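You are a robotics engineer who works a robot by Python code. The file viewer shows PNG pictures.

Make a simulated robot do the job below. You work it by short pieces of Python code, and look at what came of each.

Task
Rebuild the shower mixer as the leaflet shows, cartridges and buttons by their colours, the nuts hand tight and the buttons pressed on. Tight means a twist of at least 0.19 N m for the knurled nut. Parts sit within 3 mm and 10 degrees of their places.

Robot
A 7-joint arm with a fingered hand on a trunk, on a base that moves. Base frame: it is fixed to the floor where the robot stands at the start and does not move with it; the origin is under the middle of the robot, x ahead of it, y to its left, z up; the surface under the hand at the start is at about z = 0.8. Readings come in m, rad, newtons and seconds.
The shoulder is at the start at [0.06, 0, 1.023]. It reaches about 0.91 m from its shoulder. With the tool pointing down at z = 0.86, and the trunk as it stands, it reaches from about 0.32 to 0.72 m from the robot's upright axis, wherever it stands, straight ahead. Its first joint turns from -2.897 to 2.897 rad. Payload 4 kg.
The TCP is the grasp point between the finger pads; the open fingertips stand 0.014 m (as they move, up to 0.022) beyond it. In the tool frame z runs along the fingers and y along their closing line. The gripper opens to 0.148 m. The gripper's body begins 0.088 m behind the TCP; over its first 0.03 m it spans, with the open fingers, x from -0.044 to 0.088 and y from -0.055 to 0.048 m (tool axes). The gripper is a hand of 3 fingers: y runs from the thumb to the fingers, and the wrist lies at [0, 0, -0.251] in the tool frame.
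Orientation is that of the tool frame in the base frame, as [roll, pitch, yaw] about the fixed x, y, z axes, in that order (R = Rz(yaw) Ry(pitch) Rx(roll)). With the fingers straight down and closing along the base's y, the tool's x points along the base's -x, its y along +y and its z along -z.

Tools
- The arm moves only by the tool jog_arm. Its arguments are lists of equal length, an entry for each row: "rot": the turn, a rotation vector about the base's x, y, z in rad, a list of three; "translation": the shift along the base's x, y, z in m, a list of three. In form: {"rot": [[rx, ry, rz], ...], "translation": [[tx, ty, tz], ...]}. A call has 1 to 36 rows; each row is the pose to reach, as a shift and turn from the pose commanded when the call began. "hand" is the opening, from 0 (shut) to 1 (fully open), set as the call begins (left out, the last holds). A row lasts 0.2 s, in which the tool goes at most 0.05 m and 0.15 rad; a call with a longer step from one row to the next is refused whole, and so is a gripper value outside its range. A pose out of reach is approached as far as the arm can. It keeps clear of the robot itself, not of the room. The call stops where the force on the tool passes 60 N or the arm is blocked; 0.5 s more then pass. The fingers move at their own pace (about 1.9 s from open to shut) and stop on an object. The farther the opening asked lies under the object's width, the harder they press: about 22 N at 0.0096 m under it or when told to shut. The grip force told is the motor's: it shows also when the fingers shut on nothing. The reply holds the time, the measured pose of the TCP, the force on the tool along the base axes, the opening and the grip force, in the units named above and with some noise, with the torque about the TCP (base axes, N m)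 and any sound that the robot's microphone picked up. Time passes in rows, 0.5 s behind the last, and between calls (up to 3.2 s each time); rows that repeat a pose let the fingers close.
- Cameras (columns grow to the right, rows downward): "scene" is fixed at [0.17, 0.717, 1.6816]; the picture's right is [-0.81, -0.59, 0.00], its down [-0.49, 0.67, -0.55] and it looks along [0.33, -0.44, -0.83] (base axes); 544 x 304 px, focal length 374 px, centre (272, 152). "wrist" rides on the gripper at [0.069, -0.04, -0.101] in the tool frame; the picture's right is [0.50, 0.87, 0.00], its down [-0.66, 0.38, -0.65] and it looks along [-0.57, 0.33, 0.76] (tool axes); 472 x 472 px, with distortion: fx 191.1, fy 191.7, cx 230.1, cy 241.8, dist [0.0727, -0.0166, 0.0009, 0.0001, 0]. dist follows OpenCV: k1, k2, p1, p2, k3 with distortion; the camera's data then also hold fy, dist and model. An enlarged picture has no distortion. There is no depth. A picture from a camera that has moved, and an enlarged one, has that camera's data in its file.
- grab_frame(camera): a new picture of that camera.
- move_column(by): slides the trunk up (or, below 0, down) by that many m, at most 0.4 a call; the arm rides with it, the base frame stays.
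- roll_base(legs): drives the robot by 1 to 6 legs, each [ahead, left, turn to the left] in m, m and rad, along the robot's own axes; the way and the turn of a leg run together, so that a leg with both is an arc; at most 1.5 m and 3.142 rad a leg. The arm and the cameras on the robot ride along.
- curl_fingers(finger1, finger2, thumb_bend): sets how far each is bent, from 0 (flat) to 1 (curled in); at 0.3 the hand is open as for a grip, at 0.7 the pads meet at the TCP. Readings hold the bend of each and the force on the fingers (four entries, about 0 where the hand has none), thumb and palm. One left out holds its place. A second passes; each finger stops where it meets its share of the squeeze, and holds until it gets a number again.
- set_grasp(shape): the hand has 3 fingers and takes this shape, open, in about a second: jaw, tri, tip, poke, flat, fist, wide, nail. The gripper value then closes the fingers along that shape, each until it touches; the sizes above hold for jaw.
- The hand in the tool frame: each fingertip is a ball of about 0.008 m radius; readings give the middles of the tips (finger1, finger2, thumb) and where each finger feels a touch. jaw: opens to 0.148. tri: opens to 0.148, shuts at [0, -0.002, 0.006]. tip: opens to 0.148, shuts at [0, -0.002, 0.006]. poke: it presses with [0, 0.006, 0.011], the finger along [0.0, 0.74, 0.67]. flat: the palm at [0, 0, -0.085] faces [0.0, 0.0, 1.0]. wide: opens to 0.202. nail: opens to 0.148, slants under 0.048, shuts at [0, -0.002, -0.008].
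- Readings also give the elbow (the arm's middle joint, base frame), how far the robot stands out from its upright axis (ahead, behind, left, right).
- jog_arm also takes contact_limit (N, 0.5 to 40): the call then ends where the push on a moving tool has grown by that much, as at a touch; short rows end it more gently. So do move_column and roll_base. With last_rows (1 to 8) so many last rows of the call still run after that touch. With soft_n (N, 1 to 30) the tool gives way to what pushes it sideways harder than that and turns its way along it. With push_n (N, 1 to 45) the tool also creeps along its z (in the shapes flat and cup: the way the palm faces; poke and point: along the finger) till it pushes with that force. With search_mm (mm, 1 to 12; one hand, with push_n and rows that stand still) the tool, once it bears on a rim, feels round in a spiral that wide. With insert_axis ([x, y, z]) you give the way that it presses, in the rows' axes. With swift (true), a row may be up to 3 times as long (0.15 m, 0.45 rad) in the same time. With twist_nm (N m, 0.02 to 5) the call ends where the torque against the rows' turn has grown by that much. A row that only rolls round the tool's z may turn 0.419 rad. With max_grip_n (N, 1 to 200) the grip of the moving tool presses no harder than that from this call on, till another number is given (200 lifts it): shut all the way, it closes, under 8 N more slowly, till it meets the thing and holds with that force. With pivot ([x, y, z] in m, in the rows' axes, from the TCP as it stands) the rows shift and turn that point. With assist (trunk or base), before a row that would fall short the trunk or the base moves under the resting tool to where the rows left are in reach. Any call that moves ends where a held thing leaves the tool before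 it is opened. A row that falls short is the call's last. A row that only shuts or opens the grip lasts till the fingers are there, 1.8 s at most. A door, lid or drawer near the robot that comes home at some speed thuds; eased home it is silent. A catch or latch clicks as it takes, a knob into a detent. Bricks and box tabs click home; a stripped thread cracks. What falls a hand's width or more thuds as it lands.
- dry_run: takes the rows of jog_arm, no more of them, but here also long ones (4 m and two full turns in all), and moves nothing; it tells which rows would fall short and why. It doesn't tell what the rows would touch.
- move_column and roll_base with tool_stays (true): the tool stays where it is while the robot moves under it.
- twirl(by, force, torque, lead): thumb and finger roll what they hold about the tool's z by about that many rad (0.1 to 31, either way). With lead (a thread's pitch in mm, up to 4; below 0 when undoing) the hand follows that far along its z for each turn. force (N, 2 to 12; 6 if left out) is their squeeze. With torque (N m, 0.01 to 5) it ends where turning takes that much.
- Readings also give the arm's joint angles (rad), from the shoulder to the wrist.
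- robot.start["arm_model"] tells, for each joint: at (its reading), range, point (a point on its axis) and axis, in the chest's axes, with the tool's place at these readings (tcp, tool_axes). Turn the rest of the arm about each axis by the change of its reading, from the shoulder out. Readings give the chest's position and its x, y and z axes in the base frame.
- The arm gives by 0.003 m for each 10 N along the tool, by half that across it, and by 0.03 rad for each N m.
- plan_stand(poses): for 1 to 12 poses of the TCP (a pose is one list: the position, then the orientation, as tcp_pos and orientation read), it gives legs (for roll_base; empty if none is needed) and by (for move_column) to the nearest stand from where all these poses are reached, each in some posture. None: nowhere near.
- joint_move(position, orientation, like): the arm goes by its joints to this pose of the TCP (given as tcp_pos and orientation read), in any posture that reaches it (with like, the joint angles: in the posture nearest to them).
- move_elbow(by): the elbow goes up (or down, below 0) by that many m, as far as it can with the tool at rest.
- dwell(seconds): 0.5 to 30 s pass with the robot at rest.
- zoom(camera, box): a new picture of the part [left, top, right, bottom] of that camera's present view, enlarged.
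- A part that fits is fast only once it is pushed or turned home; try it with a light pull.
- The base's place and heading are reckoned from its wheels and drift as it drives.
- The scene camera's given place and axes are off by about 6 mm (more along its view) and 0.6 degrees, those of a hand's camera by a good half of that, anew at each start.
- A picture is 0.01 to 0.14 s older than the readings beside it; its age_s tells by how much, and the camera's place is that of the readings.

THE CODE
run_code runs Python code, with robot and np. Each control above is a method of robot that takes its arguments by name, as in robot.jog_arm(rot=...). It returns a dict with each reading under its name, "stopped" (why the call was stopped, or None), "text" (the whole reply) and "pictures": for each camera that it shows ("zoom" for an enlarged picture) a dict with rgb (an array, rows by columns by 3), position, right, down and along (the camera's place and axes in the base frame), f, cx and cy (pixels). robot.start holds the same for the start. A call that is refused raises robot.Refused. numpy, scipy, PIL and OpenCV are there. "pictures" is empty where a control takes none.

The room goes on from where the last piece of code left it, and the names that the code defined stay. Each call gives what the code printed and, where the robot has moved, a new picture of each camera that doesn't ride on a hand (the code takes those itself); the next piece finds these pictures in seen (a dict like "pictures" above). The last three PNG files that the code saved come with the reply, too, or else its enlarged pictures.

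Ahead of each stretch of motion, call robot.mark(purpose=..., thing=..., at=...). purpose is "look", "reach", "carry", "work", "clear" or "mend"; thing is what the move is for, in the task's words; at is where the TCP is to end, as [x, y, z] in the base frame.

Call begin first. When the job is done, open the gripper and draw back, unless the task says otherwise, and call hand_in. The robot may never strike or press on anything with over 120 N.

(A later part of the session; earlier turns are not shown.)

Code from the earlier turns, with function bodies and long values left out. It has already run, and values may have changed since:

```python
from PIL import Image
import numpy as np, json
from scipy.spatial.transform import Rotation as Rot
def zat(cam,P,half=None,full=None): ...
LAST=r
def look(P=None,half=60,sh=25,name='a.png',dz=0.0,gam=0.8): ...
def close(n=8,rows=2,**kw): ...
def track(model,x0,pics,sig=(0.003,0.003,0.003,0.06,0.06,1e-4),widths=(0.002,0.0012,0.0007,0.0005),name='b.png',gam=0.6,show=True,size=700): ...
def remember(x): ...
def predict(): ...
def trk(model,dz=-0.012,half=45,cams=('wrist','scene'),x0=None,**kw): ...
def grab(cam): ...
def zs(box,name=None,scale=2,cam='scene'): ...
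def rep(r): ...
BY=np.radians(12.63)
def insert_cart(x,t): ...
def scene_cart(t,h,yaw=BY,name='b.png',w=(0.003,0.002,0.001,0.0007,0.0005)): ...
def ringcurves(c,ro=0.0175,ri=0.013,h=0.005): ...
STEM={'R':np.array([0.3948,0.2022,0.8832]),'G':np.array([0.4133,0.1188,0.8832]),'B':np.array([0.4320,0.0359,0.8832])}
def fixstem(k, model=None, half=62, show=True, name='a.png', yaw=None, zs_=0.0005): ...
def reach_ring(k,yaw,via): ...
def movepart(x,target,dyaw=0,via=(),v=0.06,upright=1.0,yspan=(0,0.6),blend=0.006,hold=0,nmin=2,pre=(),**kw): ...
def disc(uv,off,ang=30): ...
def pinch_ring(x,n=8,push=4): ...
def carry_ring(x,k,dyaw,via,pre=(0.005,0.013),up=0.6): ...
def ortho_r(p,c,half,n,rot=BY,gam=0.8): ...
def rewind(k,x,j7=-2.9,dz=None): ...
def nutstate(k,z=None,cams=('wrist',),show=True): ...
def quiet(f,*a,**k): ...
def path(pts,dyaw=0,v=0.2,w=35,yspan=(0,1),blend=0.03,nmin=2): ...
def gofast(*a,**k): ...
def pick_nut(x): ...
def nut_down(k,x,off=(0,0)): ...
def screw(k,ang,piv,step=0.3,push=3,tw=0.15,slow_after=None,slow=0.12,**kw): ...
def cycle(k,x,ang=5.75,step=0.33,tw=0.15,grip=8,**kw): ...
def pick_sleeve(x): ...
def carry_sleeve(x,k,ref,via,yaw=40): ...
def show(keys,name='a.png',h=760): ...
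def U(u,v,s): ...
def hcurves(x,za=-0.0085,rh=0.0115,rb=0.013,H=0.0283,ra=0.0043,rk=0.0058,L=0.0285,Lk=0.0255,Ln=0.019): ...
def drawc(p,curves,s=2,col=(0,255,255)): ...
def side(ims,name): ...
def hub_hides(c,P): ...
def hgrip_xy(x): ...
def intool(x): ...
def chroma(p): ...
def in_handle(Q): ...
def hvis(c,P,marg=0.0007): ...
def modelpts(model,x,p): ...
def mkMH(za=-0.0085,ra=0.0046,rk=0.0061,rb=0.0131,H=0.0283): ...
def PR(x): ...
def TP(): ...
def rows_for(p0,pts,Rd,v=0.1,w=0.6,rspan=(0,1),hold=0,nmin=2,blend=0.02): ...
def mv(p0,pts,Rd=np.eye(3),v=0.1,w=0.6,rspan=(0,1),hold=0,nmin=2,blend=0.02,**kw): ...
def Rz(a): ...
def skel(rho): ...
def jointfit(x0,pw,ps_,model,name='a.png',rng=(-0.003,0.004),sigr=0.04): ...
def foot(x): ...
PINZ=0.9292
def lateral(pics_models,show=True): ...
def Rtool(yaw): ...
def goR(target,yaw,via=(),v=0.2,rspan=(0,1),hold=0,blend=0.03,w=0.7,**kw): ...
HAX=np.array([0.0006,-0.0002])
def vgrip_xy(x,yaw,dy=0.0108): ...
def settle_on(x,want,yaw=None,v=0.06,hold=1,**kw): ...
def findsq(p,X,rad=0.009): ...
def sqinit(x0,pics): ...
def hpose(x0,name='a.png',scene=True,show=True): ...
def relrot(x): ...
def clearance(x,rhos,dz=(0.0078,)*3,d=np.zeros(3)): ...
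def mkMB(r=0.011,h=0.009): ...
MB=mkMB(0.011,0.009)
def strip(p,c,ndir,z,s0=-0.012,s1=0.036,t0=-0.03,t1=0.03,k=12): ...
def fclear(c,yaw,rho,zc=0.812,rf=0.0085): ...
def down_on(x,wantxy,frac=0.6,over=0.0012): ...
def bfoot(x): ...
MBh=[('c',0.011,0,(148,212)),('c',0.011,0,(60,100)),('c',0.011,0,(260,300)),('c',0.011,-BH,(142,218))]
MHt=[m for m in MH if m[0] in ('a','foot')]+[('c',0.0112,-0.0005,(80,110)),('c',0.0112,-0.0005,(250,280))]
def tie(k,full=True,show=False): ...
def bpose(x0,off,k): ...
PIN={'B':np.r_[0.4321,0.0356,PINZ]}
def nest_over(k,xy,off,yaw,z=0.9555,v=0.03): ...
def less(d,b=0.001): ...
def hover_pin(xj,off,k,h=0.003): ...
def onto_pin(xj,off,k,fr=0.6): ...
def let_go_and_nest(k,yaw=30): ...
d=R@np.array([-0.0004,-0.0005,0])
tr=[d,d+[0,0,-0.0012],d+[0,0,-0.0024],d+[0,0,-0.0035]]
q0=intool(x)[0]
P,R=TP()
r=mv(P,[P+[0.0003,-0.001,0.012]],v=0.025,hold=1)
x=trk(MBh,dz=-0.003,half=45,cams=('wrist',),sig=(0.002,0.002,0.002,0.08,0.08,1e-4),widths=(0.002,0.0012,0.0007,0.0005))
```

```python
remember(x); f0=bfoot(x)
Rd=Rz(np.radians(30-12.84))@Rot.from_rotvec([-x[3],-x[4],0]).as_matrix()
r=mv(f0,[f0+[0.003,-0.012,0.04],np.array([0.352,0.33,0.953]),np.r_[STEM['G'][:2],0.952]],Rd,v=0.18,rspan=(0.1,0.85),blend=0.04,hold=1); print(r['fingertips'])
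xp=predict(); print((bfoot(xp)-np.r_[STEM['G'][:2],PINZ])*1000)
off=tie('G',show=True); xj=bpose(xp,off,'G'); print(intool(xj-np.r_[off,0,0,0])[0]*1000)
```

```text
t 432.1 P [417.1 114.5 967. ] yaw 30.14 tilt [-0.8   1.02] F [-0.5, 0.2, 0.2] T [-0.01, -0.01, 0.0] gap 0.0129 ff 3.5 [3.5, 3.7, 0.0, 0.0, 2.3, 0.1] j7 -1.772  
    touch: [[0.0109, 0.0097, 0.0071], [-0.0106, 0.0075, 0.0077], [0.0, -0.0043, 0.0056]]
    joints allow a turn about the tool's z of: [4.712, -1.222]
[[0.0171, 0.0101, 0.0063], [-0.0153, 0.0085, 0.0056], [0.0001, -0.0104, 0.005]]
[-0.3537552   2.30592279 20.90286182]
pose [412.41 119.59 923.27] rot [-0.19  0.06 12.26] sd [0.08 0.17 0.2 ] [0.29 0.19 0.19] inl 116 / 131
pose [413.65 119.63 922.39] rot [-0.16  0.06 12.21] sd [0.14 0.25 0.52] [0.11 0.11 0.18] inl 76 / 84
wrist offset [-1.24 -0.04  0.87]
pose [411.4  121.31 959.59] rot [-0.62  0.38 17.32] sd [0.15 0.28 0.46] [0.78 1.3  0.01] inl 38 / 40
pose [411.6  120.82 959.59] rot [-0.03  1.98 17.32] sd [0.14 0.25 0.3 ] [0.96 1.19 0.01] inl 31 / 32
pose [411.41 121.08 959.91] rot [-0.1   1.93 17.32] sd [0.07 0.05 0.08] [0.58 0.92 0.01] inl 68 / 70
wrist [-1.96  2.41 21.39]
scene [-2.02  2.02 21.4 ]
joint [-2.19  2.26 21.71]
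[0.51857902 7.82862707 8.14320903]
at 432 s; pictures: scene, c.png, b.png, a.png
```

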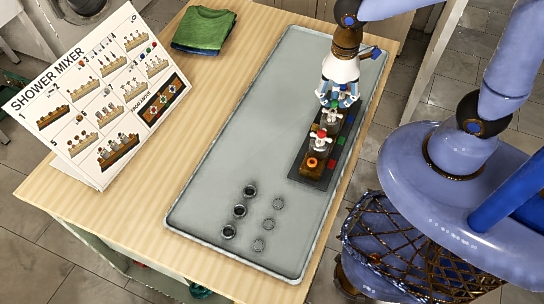

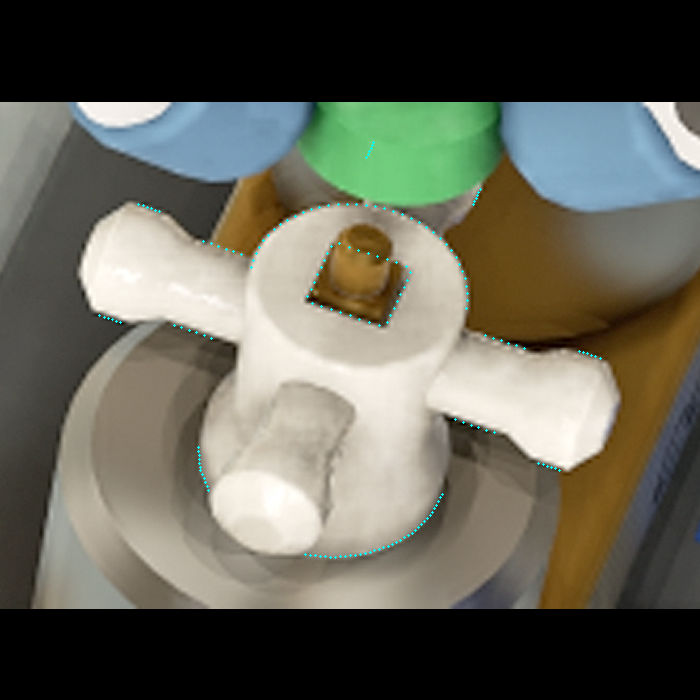

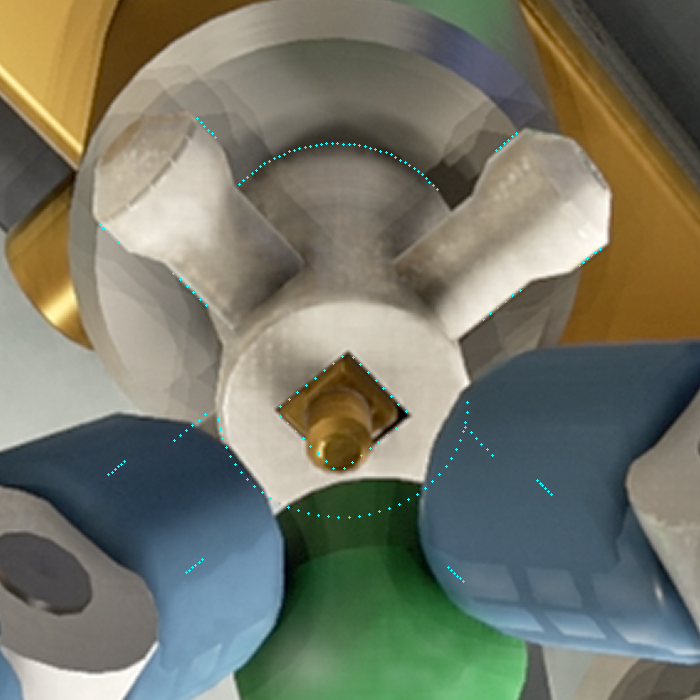

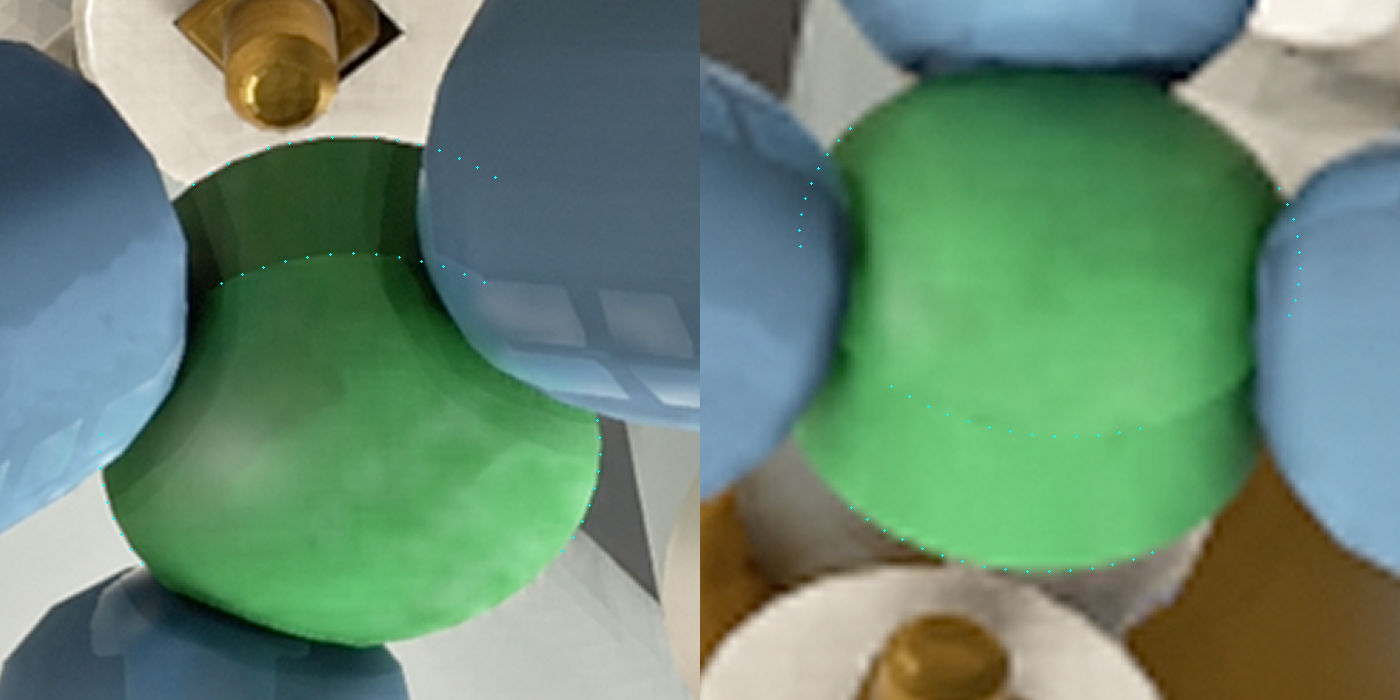

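```python
PIN['G']=np.r_[0.4130,0.11905,PINZ]
xj,off=hover_pin(xj,off,'G')
```

```text
t 433.2 P [419.  111.7 949.5] yaw 30.1 tilt [0.99 1.03] F [0.1, 0.6, -0.2] T [0.04, -0.01, 0.02] gap 0.0127 ff 3.5 [3.7, 4.1, 0.0, 0.0, 1.8, 0.1] j7 -1.758  
    touch: [[0.0115, 0.0094, 0.0068], [-0.0116, 0.0077, 0.0063], [0.0008, -0.0029, 0.006]]
    joints allow a turn about the tool's z of: [4.712, -1.222]
pose [413.51 119.28 922.41] rot [-0.17  0.08 12.23] sd [0.16 0.28 0.53] [0.11 0.11 0.17] inl 44 / 58
wrist offset [-1.1   0.31  0.86]
pose [413.83 118.94 941.88] rot [-0.91 -0.63 17.27] sd [0.16 0.29 0.46] [0.81 1.27 0.01] inl 37 / 39
pose [413.72 120.3  941.84] rot [-0.27 -1.4  17.27] sd [0.14 0.25 0.3 ] [0.94 1.19 0.01] inl 33 / 35
pose [414.06 119.53 940.89] rot [-0.98 -0.78 17.27] sd [0.07 0.05 0.08] [0.58 0.96 0.01] inl 65 / 70
wrist [ 0.63 -0.    3.68]
scene [0.64 1.45 3.65]
joint [0.88 0.58 2.7 ]
to pin [1.18488888 0.32883915 2.69609364]
at 433 s; pictures: scene, b.png, a.png
```

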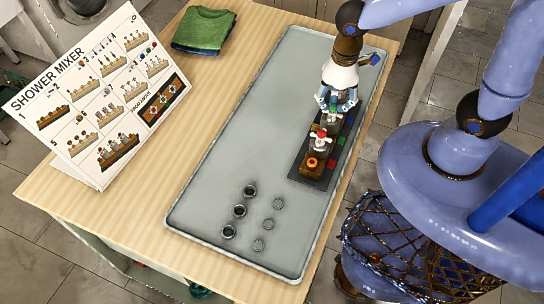

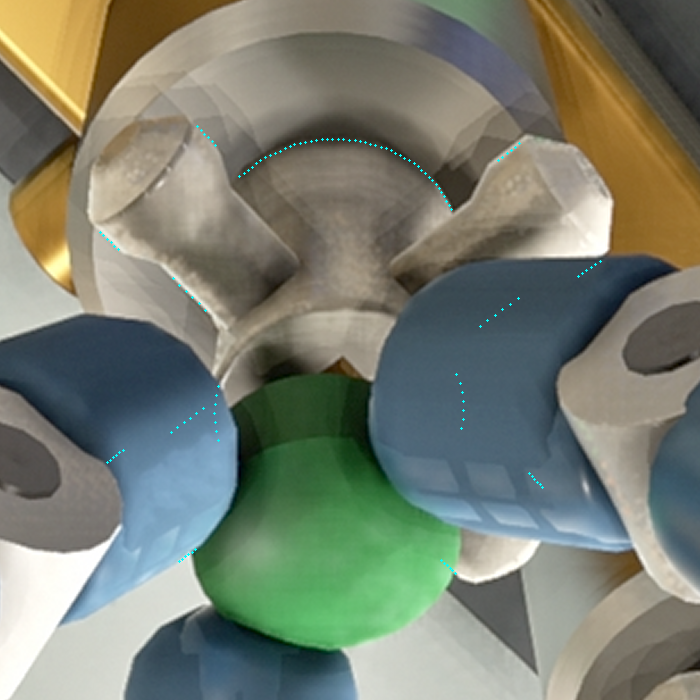

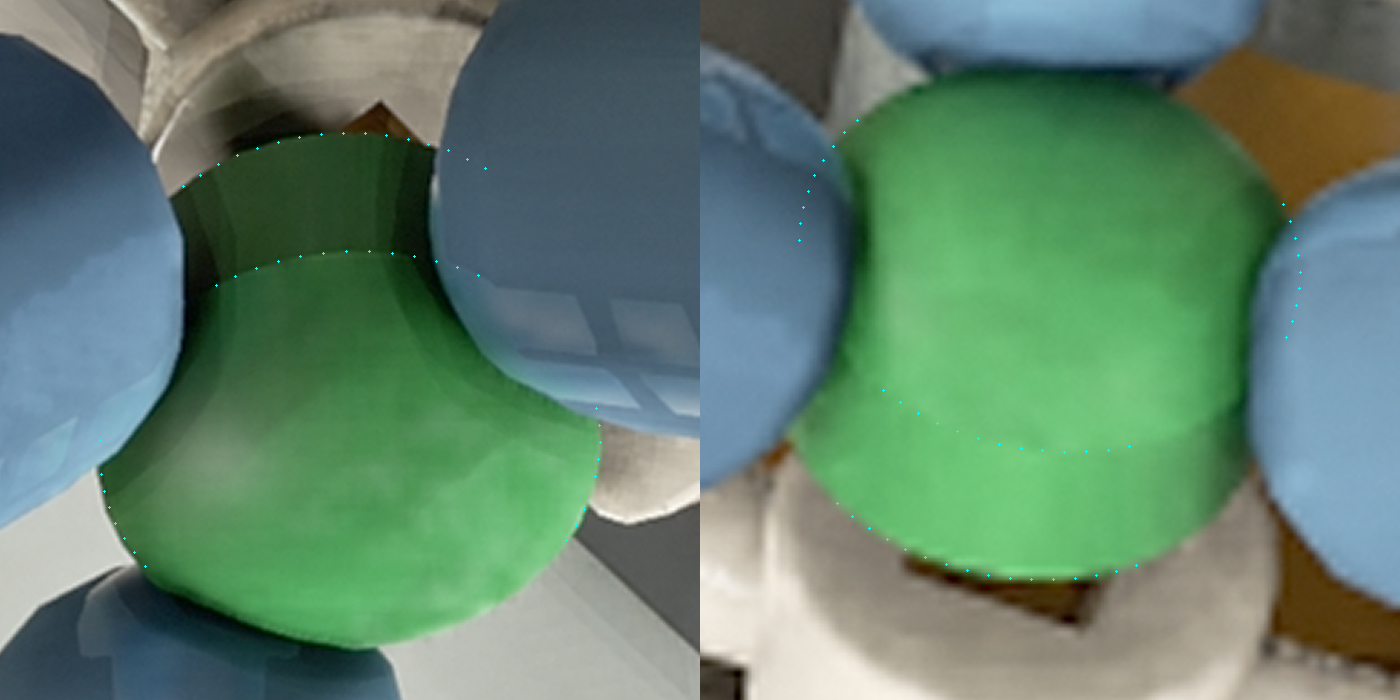

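```python
xj,off=onto_pin(xj,off,'G',fr=0.55)
```

```text
t 434.9 P [416.7 111.1 945.3] yaw 30.05 tilt [1.06 1.08] F [0.4, 0.1, 0.7] T [-0.01, 0.05, 0.0] gap 0.0107 ff 3.3 [1.8, 2.4, 0.0, 0.0, 1.3, 0.0] j7 -1.759 STOP: stopped in row 6: the force on the tool changed by as much as was asked; the commanded pose now lies on the row's line, as far along as the tool got
    touch: [[0.01, 0.0086, 0.0112], [-0.0094, 0.0099, 0.0119], [0.0006, -0.0022, 0.0102]]
    joints allow a turn about the tool's z of: [4.712, -1.222]
    stopped in row 6: the force on the tool changed by as much as was asked; the commanded pose now lies on the row's line, as far along as the tool got
pose [412.47 119.33 922.71] rot [-0.14  0.03 12.64] sd [0.15 0.26 0.47] [0.11 0.11 0.16] inl 49 / 71
wrist offset [-0.06  0.25  0.55]
pose [411.64 118.69 936.36] rot [-1.67 -0.58 17.22] sd [0.35 0.53 0.71] [1.48 2.12 0.01] inl 11 / 13
pose [412.42 120.49 936.34] rot [ 2.32  0.7  17.22] sd [0.21 0.27 0.3 ] [1.14 2.08 0.01] inl 21 / 26
pose [412.73 119.8  935.33] rot [ 2.95  5.43 17.22] sd [0.12 0.1  0.12] [0.84 1.23 0.01] inl 40 / 43
wrist [-1.57 -0.37 -1.83]
scene [-0.99  2.06 -1.85]
joint [-1.43  1.47 -2.82]
to pin [-1.12531321  1.21539413 -2.81803507]
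at 435 s; pictures: scene, b.png, a.png
```

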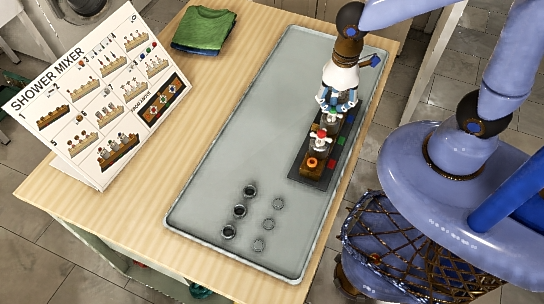

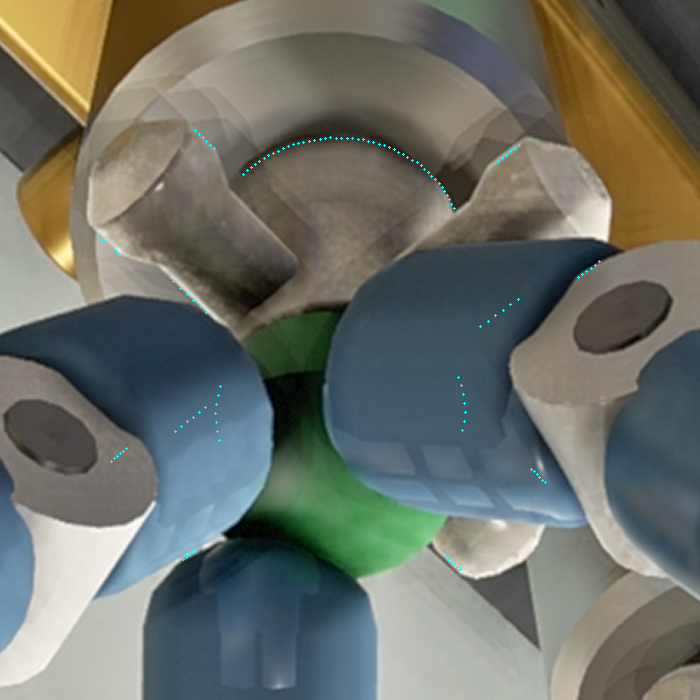

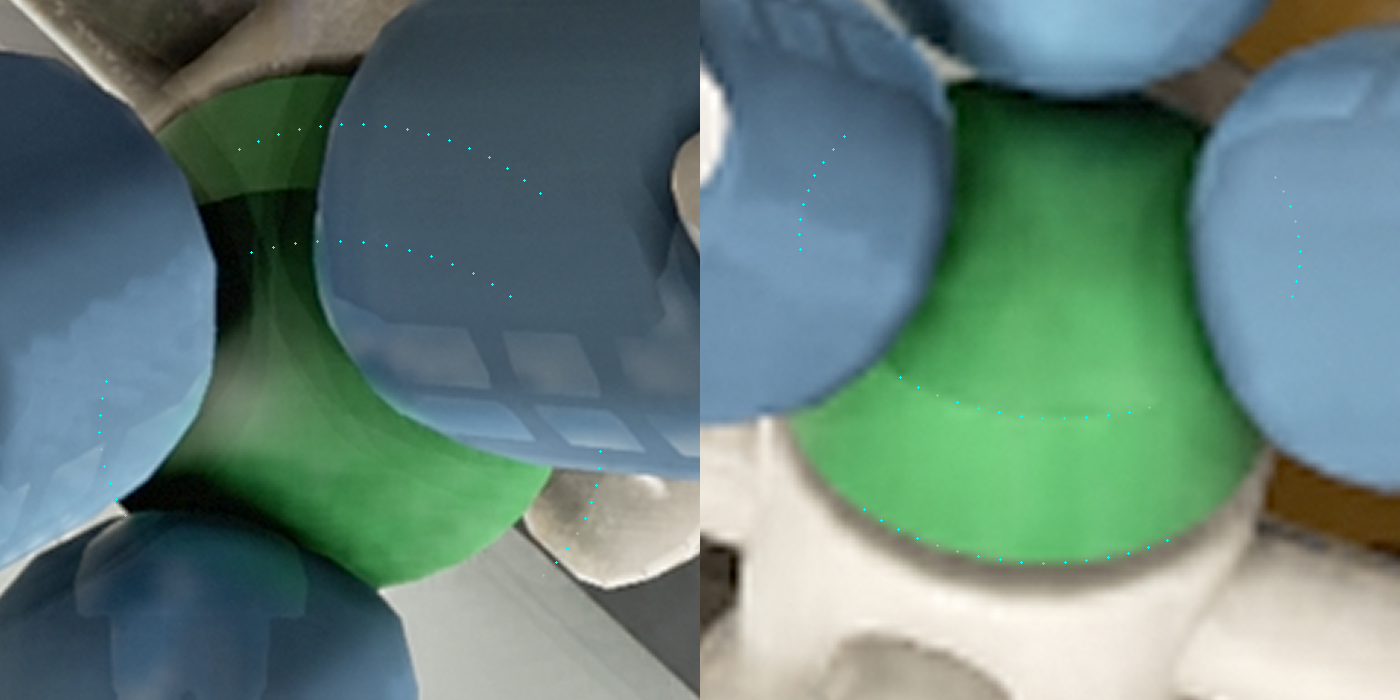

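```python
xj=bpose(np.r_[PIN['G'][:2]+[0,-0.0005],0.9333,0.06,0,0]-np.r_[off,0,0,0],off,'G'); print((bfoot(xj)-PIN['G'])*1000)
```

```text
pose [412.63 117.98 933.15] rot [1.22 0.36 0.  ] sd [0.26 0.43 0.7 ] [1.09 1.99 0.01] inl 14 / 20
pose [413.83 118.19 933.16] rot [ 3.47  1.76 -0.  ] sd [0.37 0.3  0.3 ] [1.18 2.01 0.01] inl 16 / 21
pose [413.43 118.11 933.18] rot [3.05 5.17 0.  ] sd [0.14 0.09 0.11] [0.79 1.43 0.01] inl 41 / 42
wrist [-0.73 -0.63 -5.05]
scene [ 0.26 -0.06 -5.02]
joint [-0.68 -0.21 -4.97]
[-0.37981268 -0.46042504 -4.96892929]
at 435 s; pictures: a.png
```

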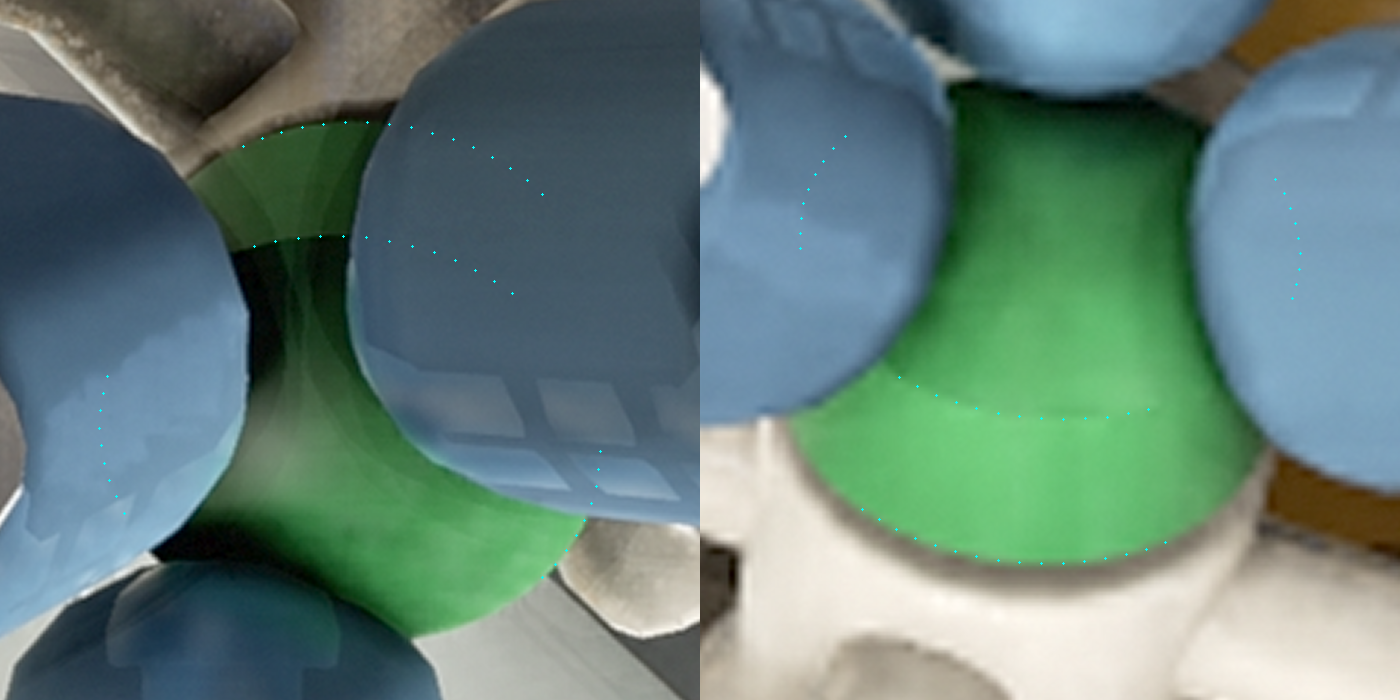

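```python
k='G'
robot.mark(purpose='clear',thing='green button',at=[PIN[k][0],PIN[k][1],0.956])
r=robot.jog_arm(rot=[[0,0,0]]*3,translation=[[0,0,0],[0,0,0.004],[0,0,0.011]],hand=0.028/0.148); rep(r); print(r['fingertips'])
off=tie(k,full=False); xj=bpose(np.r_[PIN[k][:2],0.9330,0,0,0]-np.r_[off,0,0,0],off,k); e=bfoot(xj)-PIN[k]; print('to pin',e*1000)
if np.linalg.norm(e[:2])<0.0015 and e[2]<-0.004:
    robot.mark(purpose='work',thing='green button: press it on',at=[PIN[k][0],PIN[k][1],0.951])
    r=nest_over(k,PIN[k][:2],off,30); print(r['fingertips'])
    off=tie(k,full=False); P,R=TP(); print('nest',(P+off+R@np.r_[HAX,0.012]-PIN[k])*1000)
    pw=zat('wrist',np.r_[PIN[k][:2],0.936],40); ps_=zat('scene',np.r_[PIN[k][:2],0.936],12)
    side([drawc(pw,[],2),drawc(ps_,[],3).crop((350,0,1300,912))],'c.png')
```

```text
t 436.9 P [418.4 111.5 955.7] yaw 29.98 tilt [0.94 1.07] F [-0.1, 0.2, 0.5] T [-0.04, 0.02, -0.01] gap 0.0278 ff 0.1 [0.1, 0.0, 0.1, 0.1, 0.0, 0.1] j7 -1.766  
    joints allow a turn about the tool's z of: [4.712, -1.222]
[[0.0187, 0.0109, 0.0058], [-0.0193, 0.0114, 0.0055], [-0.0001, -0.0213, 0.0059]]
pose [413.15 119.08 922.76] rot [-0.16  0.06 12.23] sd [0.15 0.27 0.53] [0.11 0.11 0.12] inl 62 / 86
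wrist offset [-0.75  0.5   0.51]
pose [412.22 118.44 933.3 ] rot [-1.42  0.84  0.  ] sd [0.26 0.38 0.78] [1.05 1.35 0.01] inl 30 / 36
pose [412.45 119.3  933.3 ] rot [ 1.66  1.09 -0.  ] sd [0.13 0.28 0.3 ] [1.08 1.34 0.01] inl 24 / 39
pose [412.5  118.97 933.01] rot [ 2.07  0.04 -0.  ] sd [0.07 0.09 0.12] [0.79 1.04 0.01] inl 49 / 55
wrist [-1.21 -0.58 -4.9 ]
scene [-1.02  0.76 -4.9 ]
joint [-0.8   0.49 -5.19]
to pin [-0.50216164  0.2441226  -5.18520322]
t 437.9 P [413.2 118.6 954.7] yaw 30.06 tilt [-0.25  0.13] F [-0.2, 0.1, -0.3] T [0.02, 0.04, -0.03] gap 0.0017 ff 0.0 [0.1, 0.0, 0.0, 0.1, 0.1, 0.1] j7 -1.723  
    joints allow a turn about the tool's z of: [4.712, -1.222]
[[0.0093, 0.0045, 0.0072], [-0.0084, 0.0049, 0.006], [-0.0002, -0.0091, 0.0056]]
pose [412.04 119.86 921.64] rot [-0.15  0.04 13.25] sd [0.16 0.25 0.54] [0.11 0.11 0.16] inl 50 / 58
wrist offset [ 0.37 -0.28  1.63]
nest [ 0.09674244 -1.21379194 15.11450083]
at 438 s; pictures: scene, a.png, b.png, c.png
```

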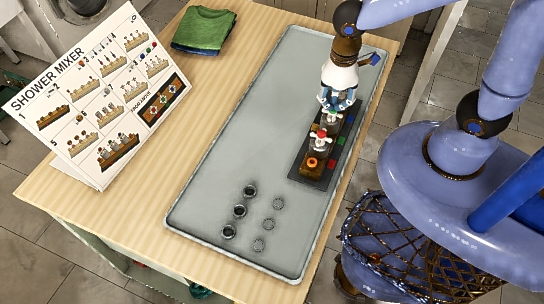

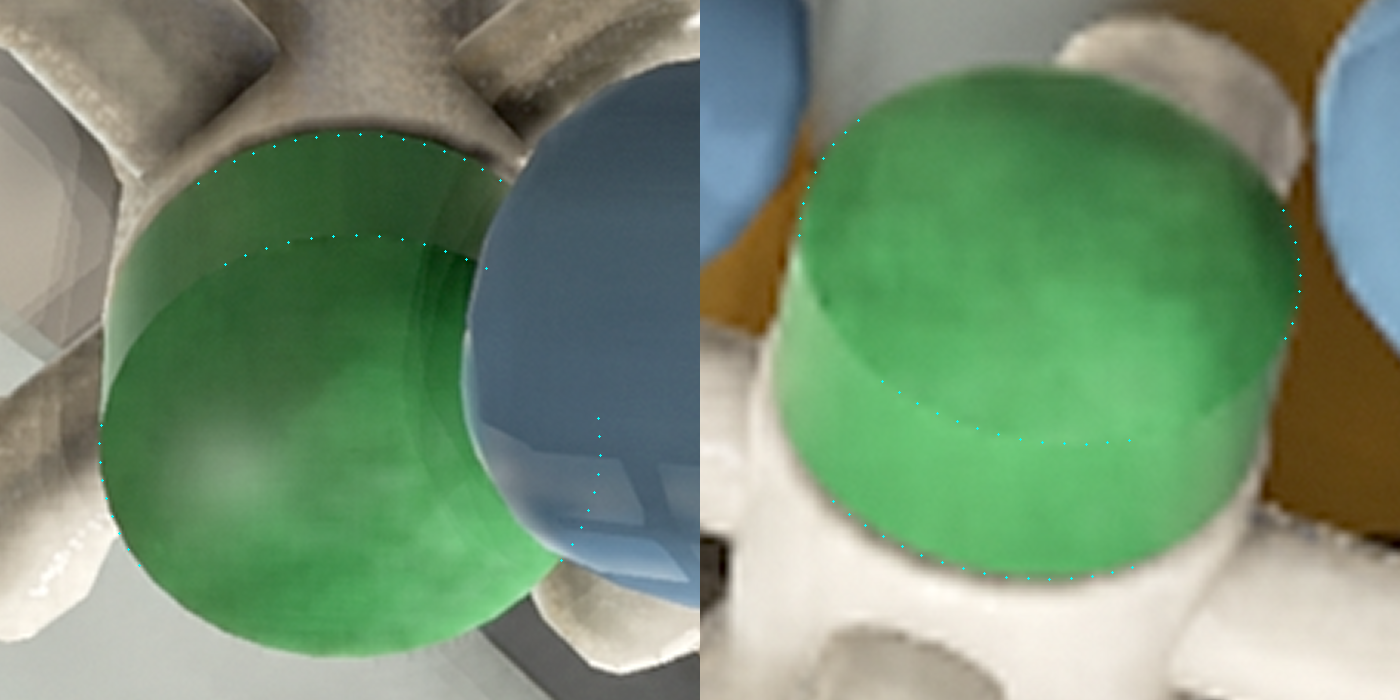

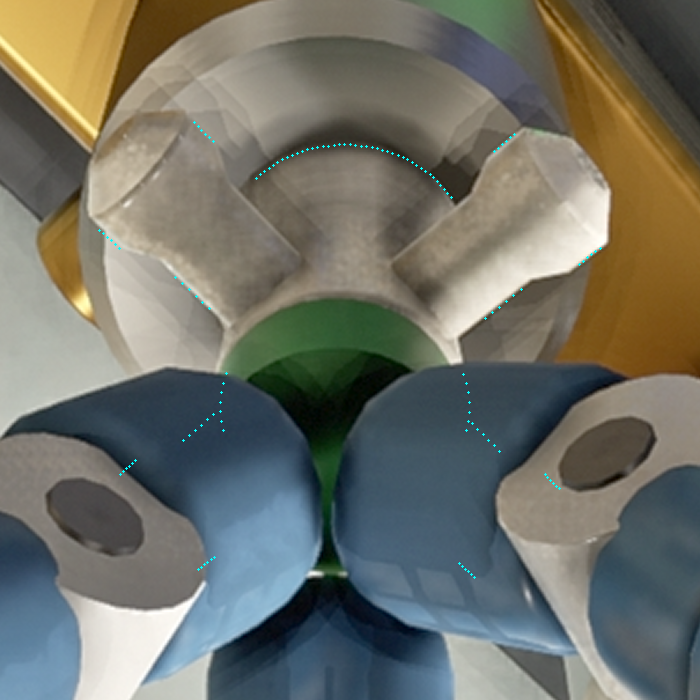

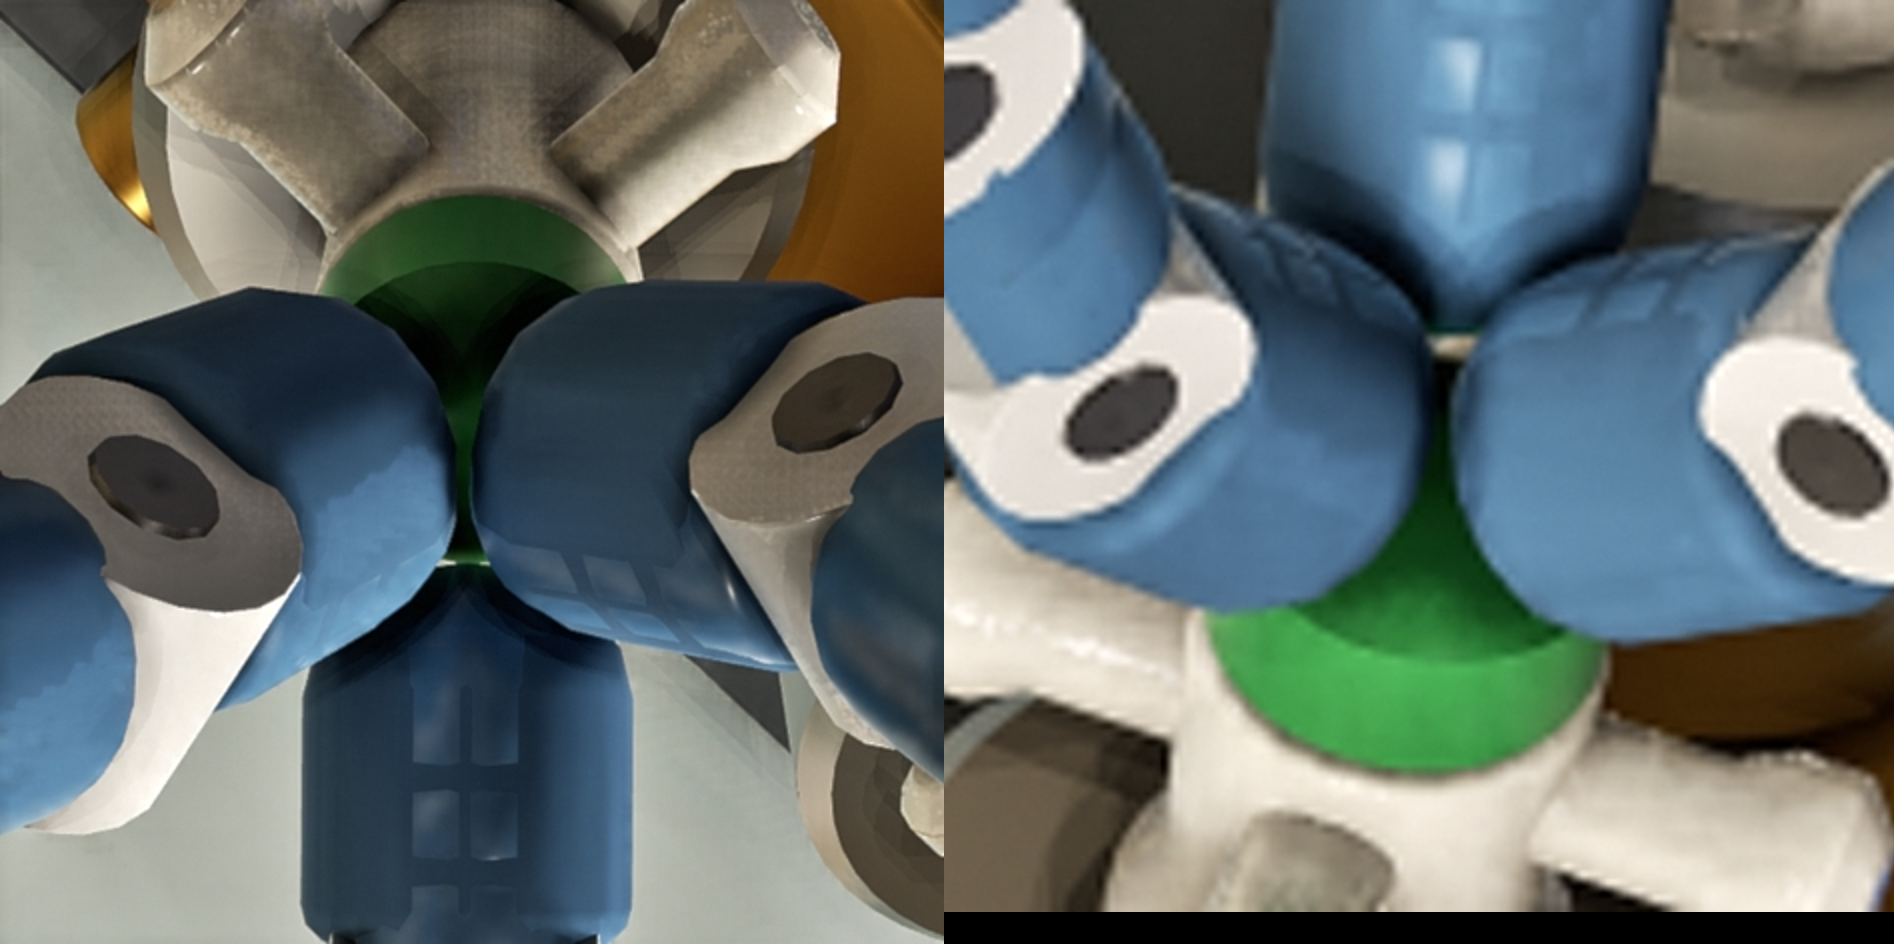

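```python
r=robot.jog_arm(rot=[[0,0,0]]*4,translation=[[0,0.0005,0]]*4,push_n=20); rep(r); print(r.get('heard'))
```

```text
t 439.0 P [413.1 120.2 950.8] yaw 30.06 tilt [-0.16  0.13] F [-2.9, -1.2, 18.5] T [-0.05, 0.11, 0.0] gap 0.0002 ff 22.1 [0.0, 0.1, 0.0, 0.0, 0.1, 0.0] j7 -1.712  
    mean force: [-2.16, -0.62, 18.4]
    joints allow a turn about the tool's z of: [4.712, -1.222]
    heard: snap
snap
at 439 s; pictures: scene
```

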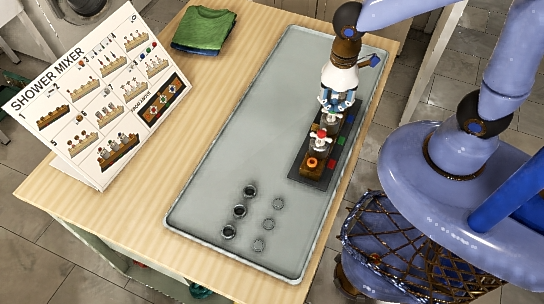

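```python
P,_=TP()
robot.mark(purpose='clear',thing='finished shower mixer',at=[0.45,0.02,1.07])
mv(P,[P+[0,0,0.022]],v=0.07)
goR([0.45,0.02,1.07],30,via=[[0.418,0.108,1.02]],v=0.15,hand=1.0,hold=2)
pw=grab('wrist'); pm=zat('scene',np.r_[STEM['G'][:2],0.875],56)
side([drawc(pw,[],2)],'a.png'); side([drawc(pm,[],3)],'b.png')
```

```text
t 439.9 P [413.6 118.6 967.2] yaw 30.05 tilt [-0.28  0.14] F [0.1, 0.3, 0.2] T [-0.01, 0.01, -0.01] gap 0.0002 ff 21.8 [0.1, 0.0, 0.1, 0.1, 0.0, 0.1] j7 -1.731  
    joints allow a turn about the tool's z of: [4.712, -1.222]
t 441.6 P [ 451.6   20.2 1067.9] yaw 29.95 tilt [ 0.21 -0.18] F [0.6, 0.3, 0.4] T [0.01, -0.02, 0.01] gap 0.1475 ff 0.1 [0.0, 0.0, 0.0, 0.0, 0.0, 0.1] j7 -2.046  
    mean force: [-0.14, -0.17, 0.39]
    joints allow a turn about the tool's z of: [5.061, -0.873]
at 442 s; pictures: scene, a.png, b.png
```

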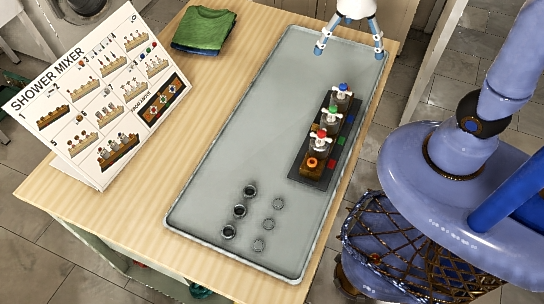

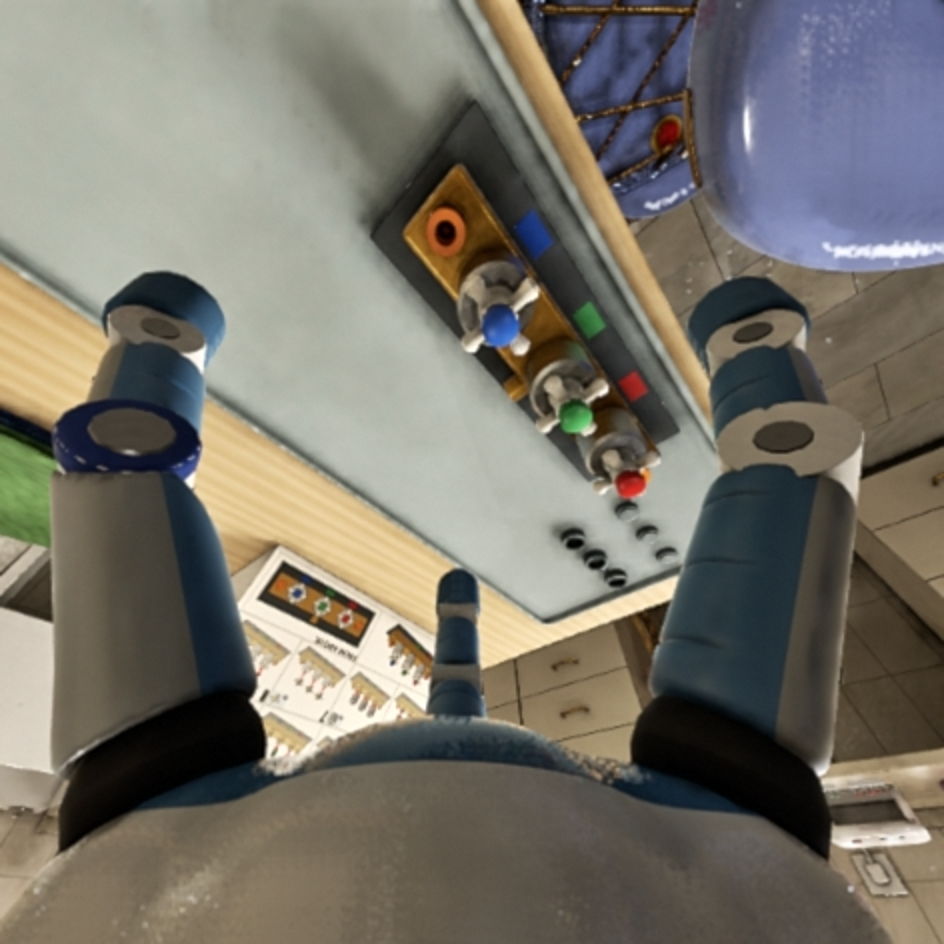

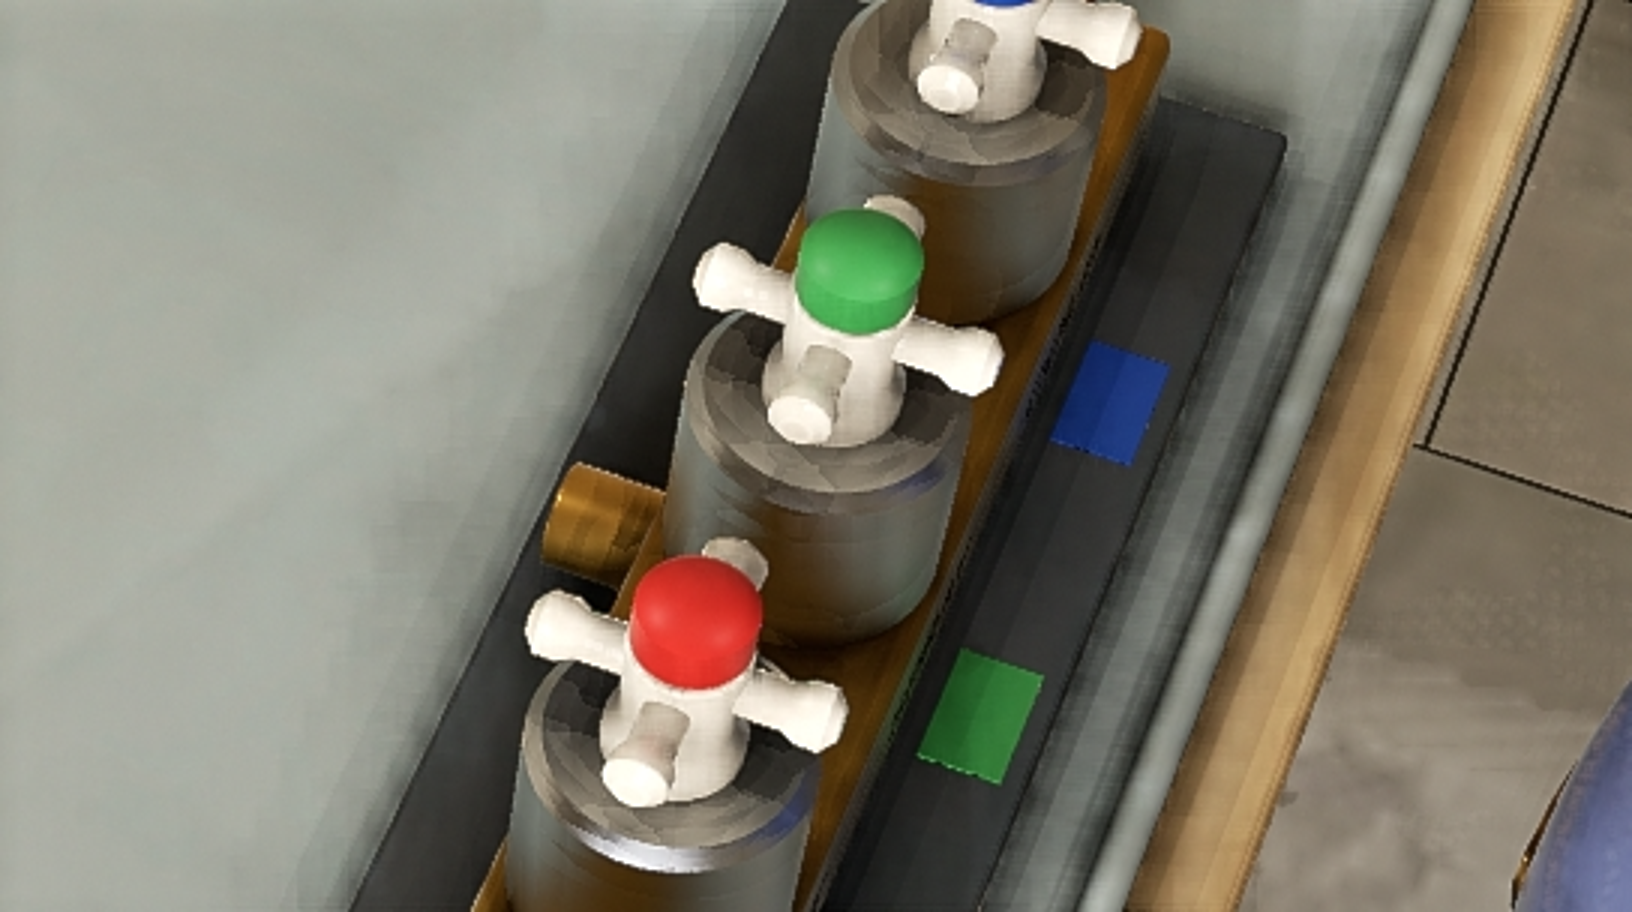

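```python
import io,contextlib
def q_(f,*a,**k):
    with contextlib.redirect_stdout(io.StringIO()): return f(*a,**k)
for k in 'RGB':
    S=STEM[k]
    ps1=zat('scene',np.r_[S[:2],0.905],24); pw1=zat('wrist',np.r_[S[:2],0.905],38)
    sl=q_(track,[('c',0.0235,0,(100,260)),('c',0.0265,-0.003,(110,250))],np.r_[S[:2],0.8928,0,0,0],[ps1],sig=(0.002,0.002,0.0002,0.0005,0.0005,1e-4),show=False)
    h=q_(track,MHt,np.r_[S[:2],0.9228,0,0,BY],[ps1],sig=(0.002,0.002,0.0002,0.01,0.01,0.05),show=False)
    b=q_(track,MB,np.r_[S[:2],0.9325,0,0,0],[ps1],sig=(0.002,0.002,0.0002,0.04,0.04,1e-4),show=False)
    print(k,'sleeve off',np.round((sl[:2]-S[:2])*1000,1),'| handle off',np.round((h[:2]-S[:2])*1000,1),'tilt',np.round(np.degrees(h[3:5]),1),'turn',round(np.degrees(h[5]-BY),1),'| button off',np.round((b[:2]-S[:2])*1000,1),'tilt',np.round(np.degrees(b[3:5]),1))
a=Image.fromarray(robot.start['pictures']['scene']['rgb']).resize((1088,608),Image.BICUBIC); b=Image.fromarray(grab('scene')['rgb']).resize((1088,608),Image.BICUBIC)
im=Image.new('RGB',(1088,1216)); im.paste(a,(0,0)); im.paste(b,(0,608)); im.save('a.png')
p1=zat('wrist',np.r_[STEM['G'][:2]+[0.003,-0.02],0.885],100); p2=zs([275,75,375,195],cam='scene')
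side([drawc(p1,[],2),drawc(p2,[],3)],'b.png')
```

```text
R sleeve off [ 0.3 -0.1] | handle off [-0.   0.6] tilt [ 0.2 -0.1] turn 0.4 | button off [0.2 0.4] tilt [0.  0.1]
G sleeve off [ 0.5 -0. ] | handle off [-0.2 -0. ] tilt [ 0.4 -0.3] turn 0.3 | button off [-0.  0.] tilt [0.4 0.2]
B sleeve off [ 1.  -0.7] | handle off [ 0.1 -1. ] tilt [ 0.3 -0. ] turn -0.8 | button off [ 0.5 -0.6] tilt [ 0.1 -0.3]
at 442 s; pictures: a.png
```

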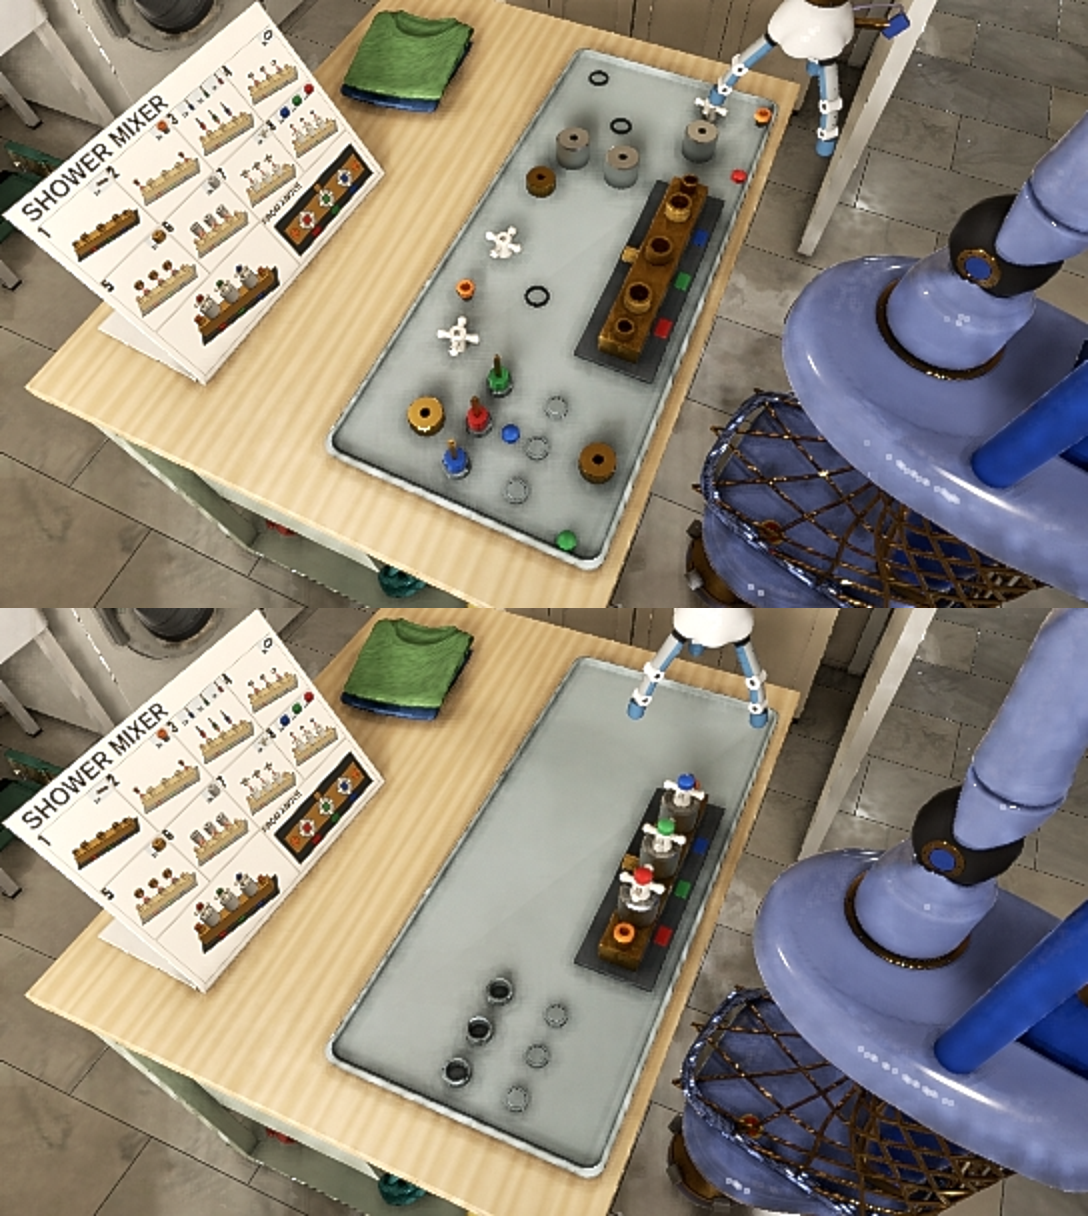

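Request:
hand_in()

```text
Handed in.
```

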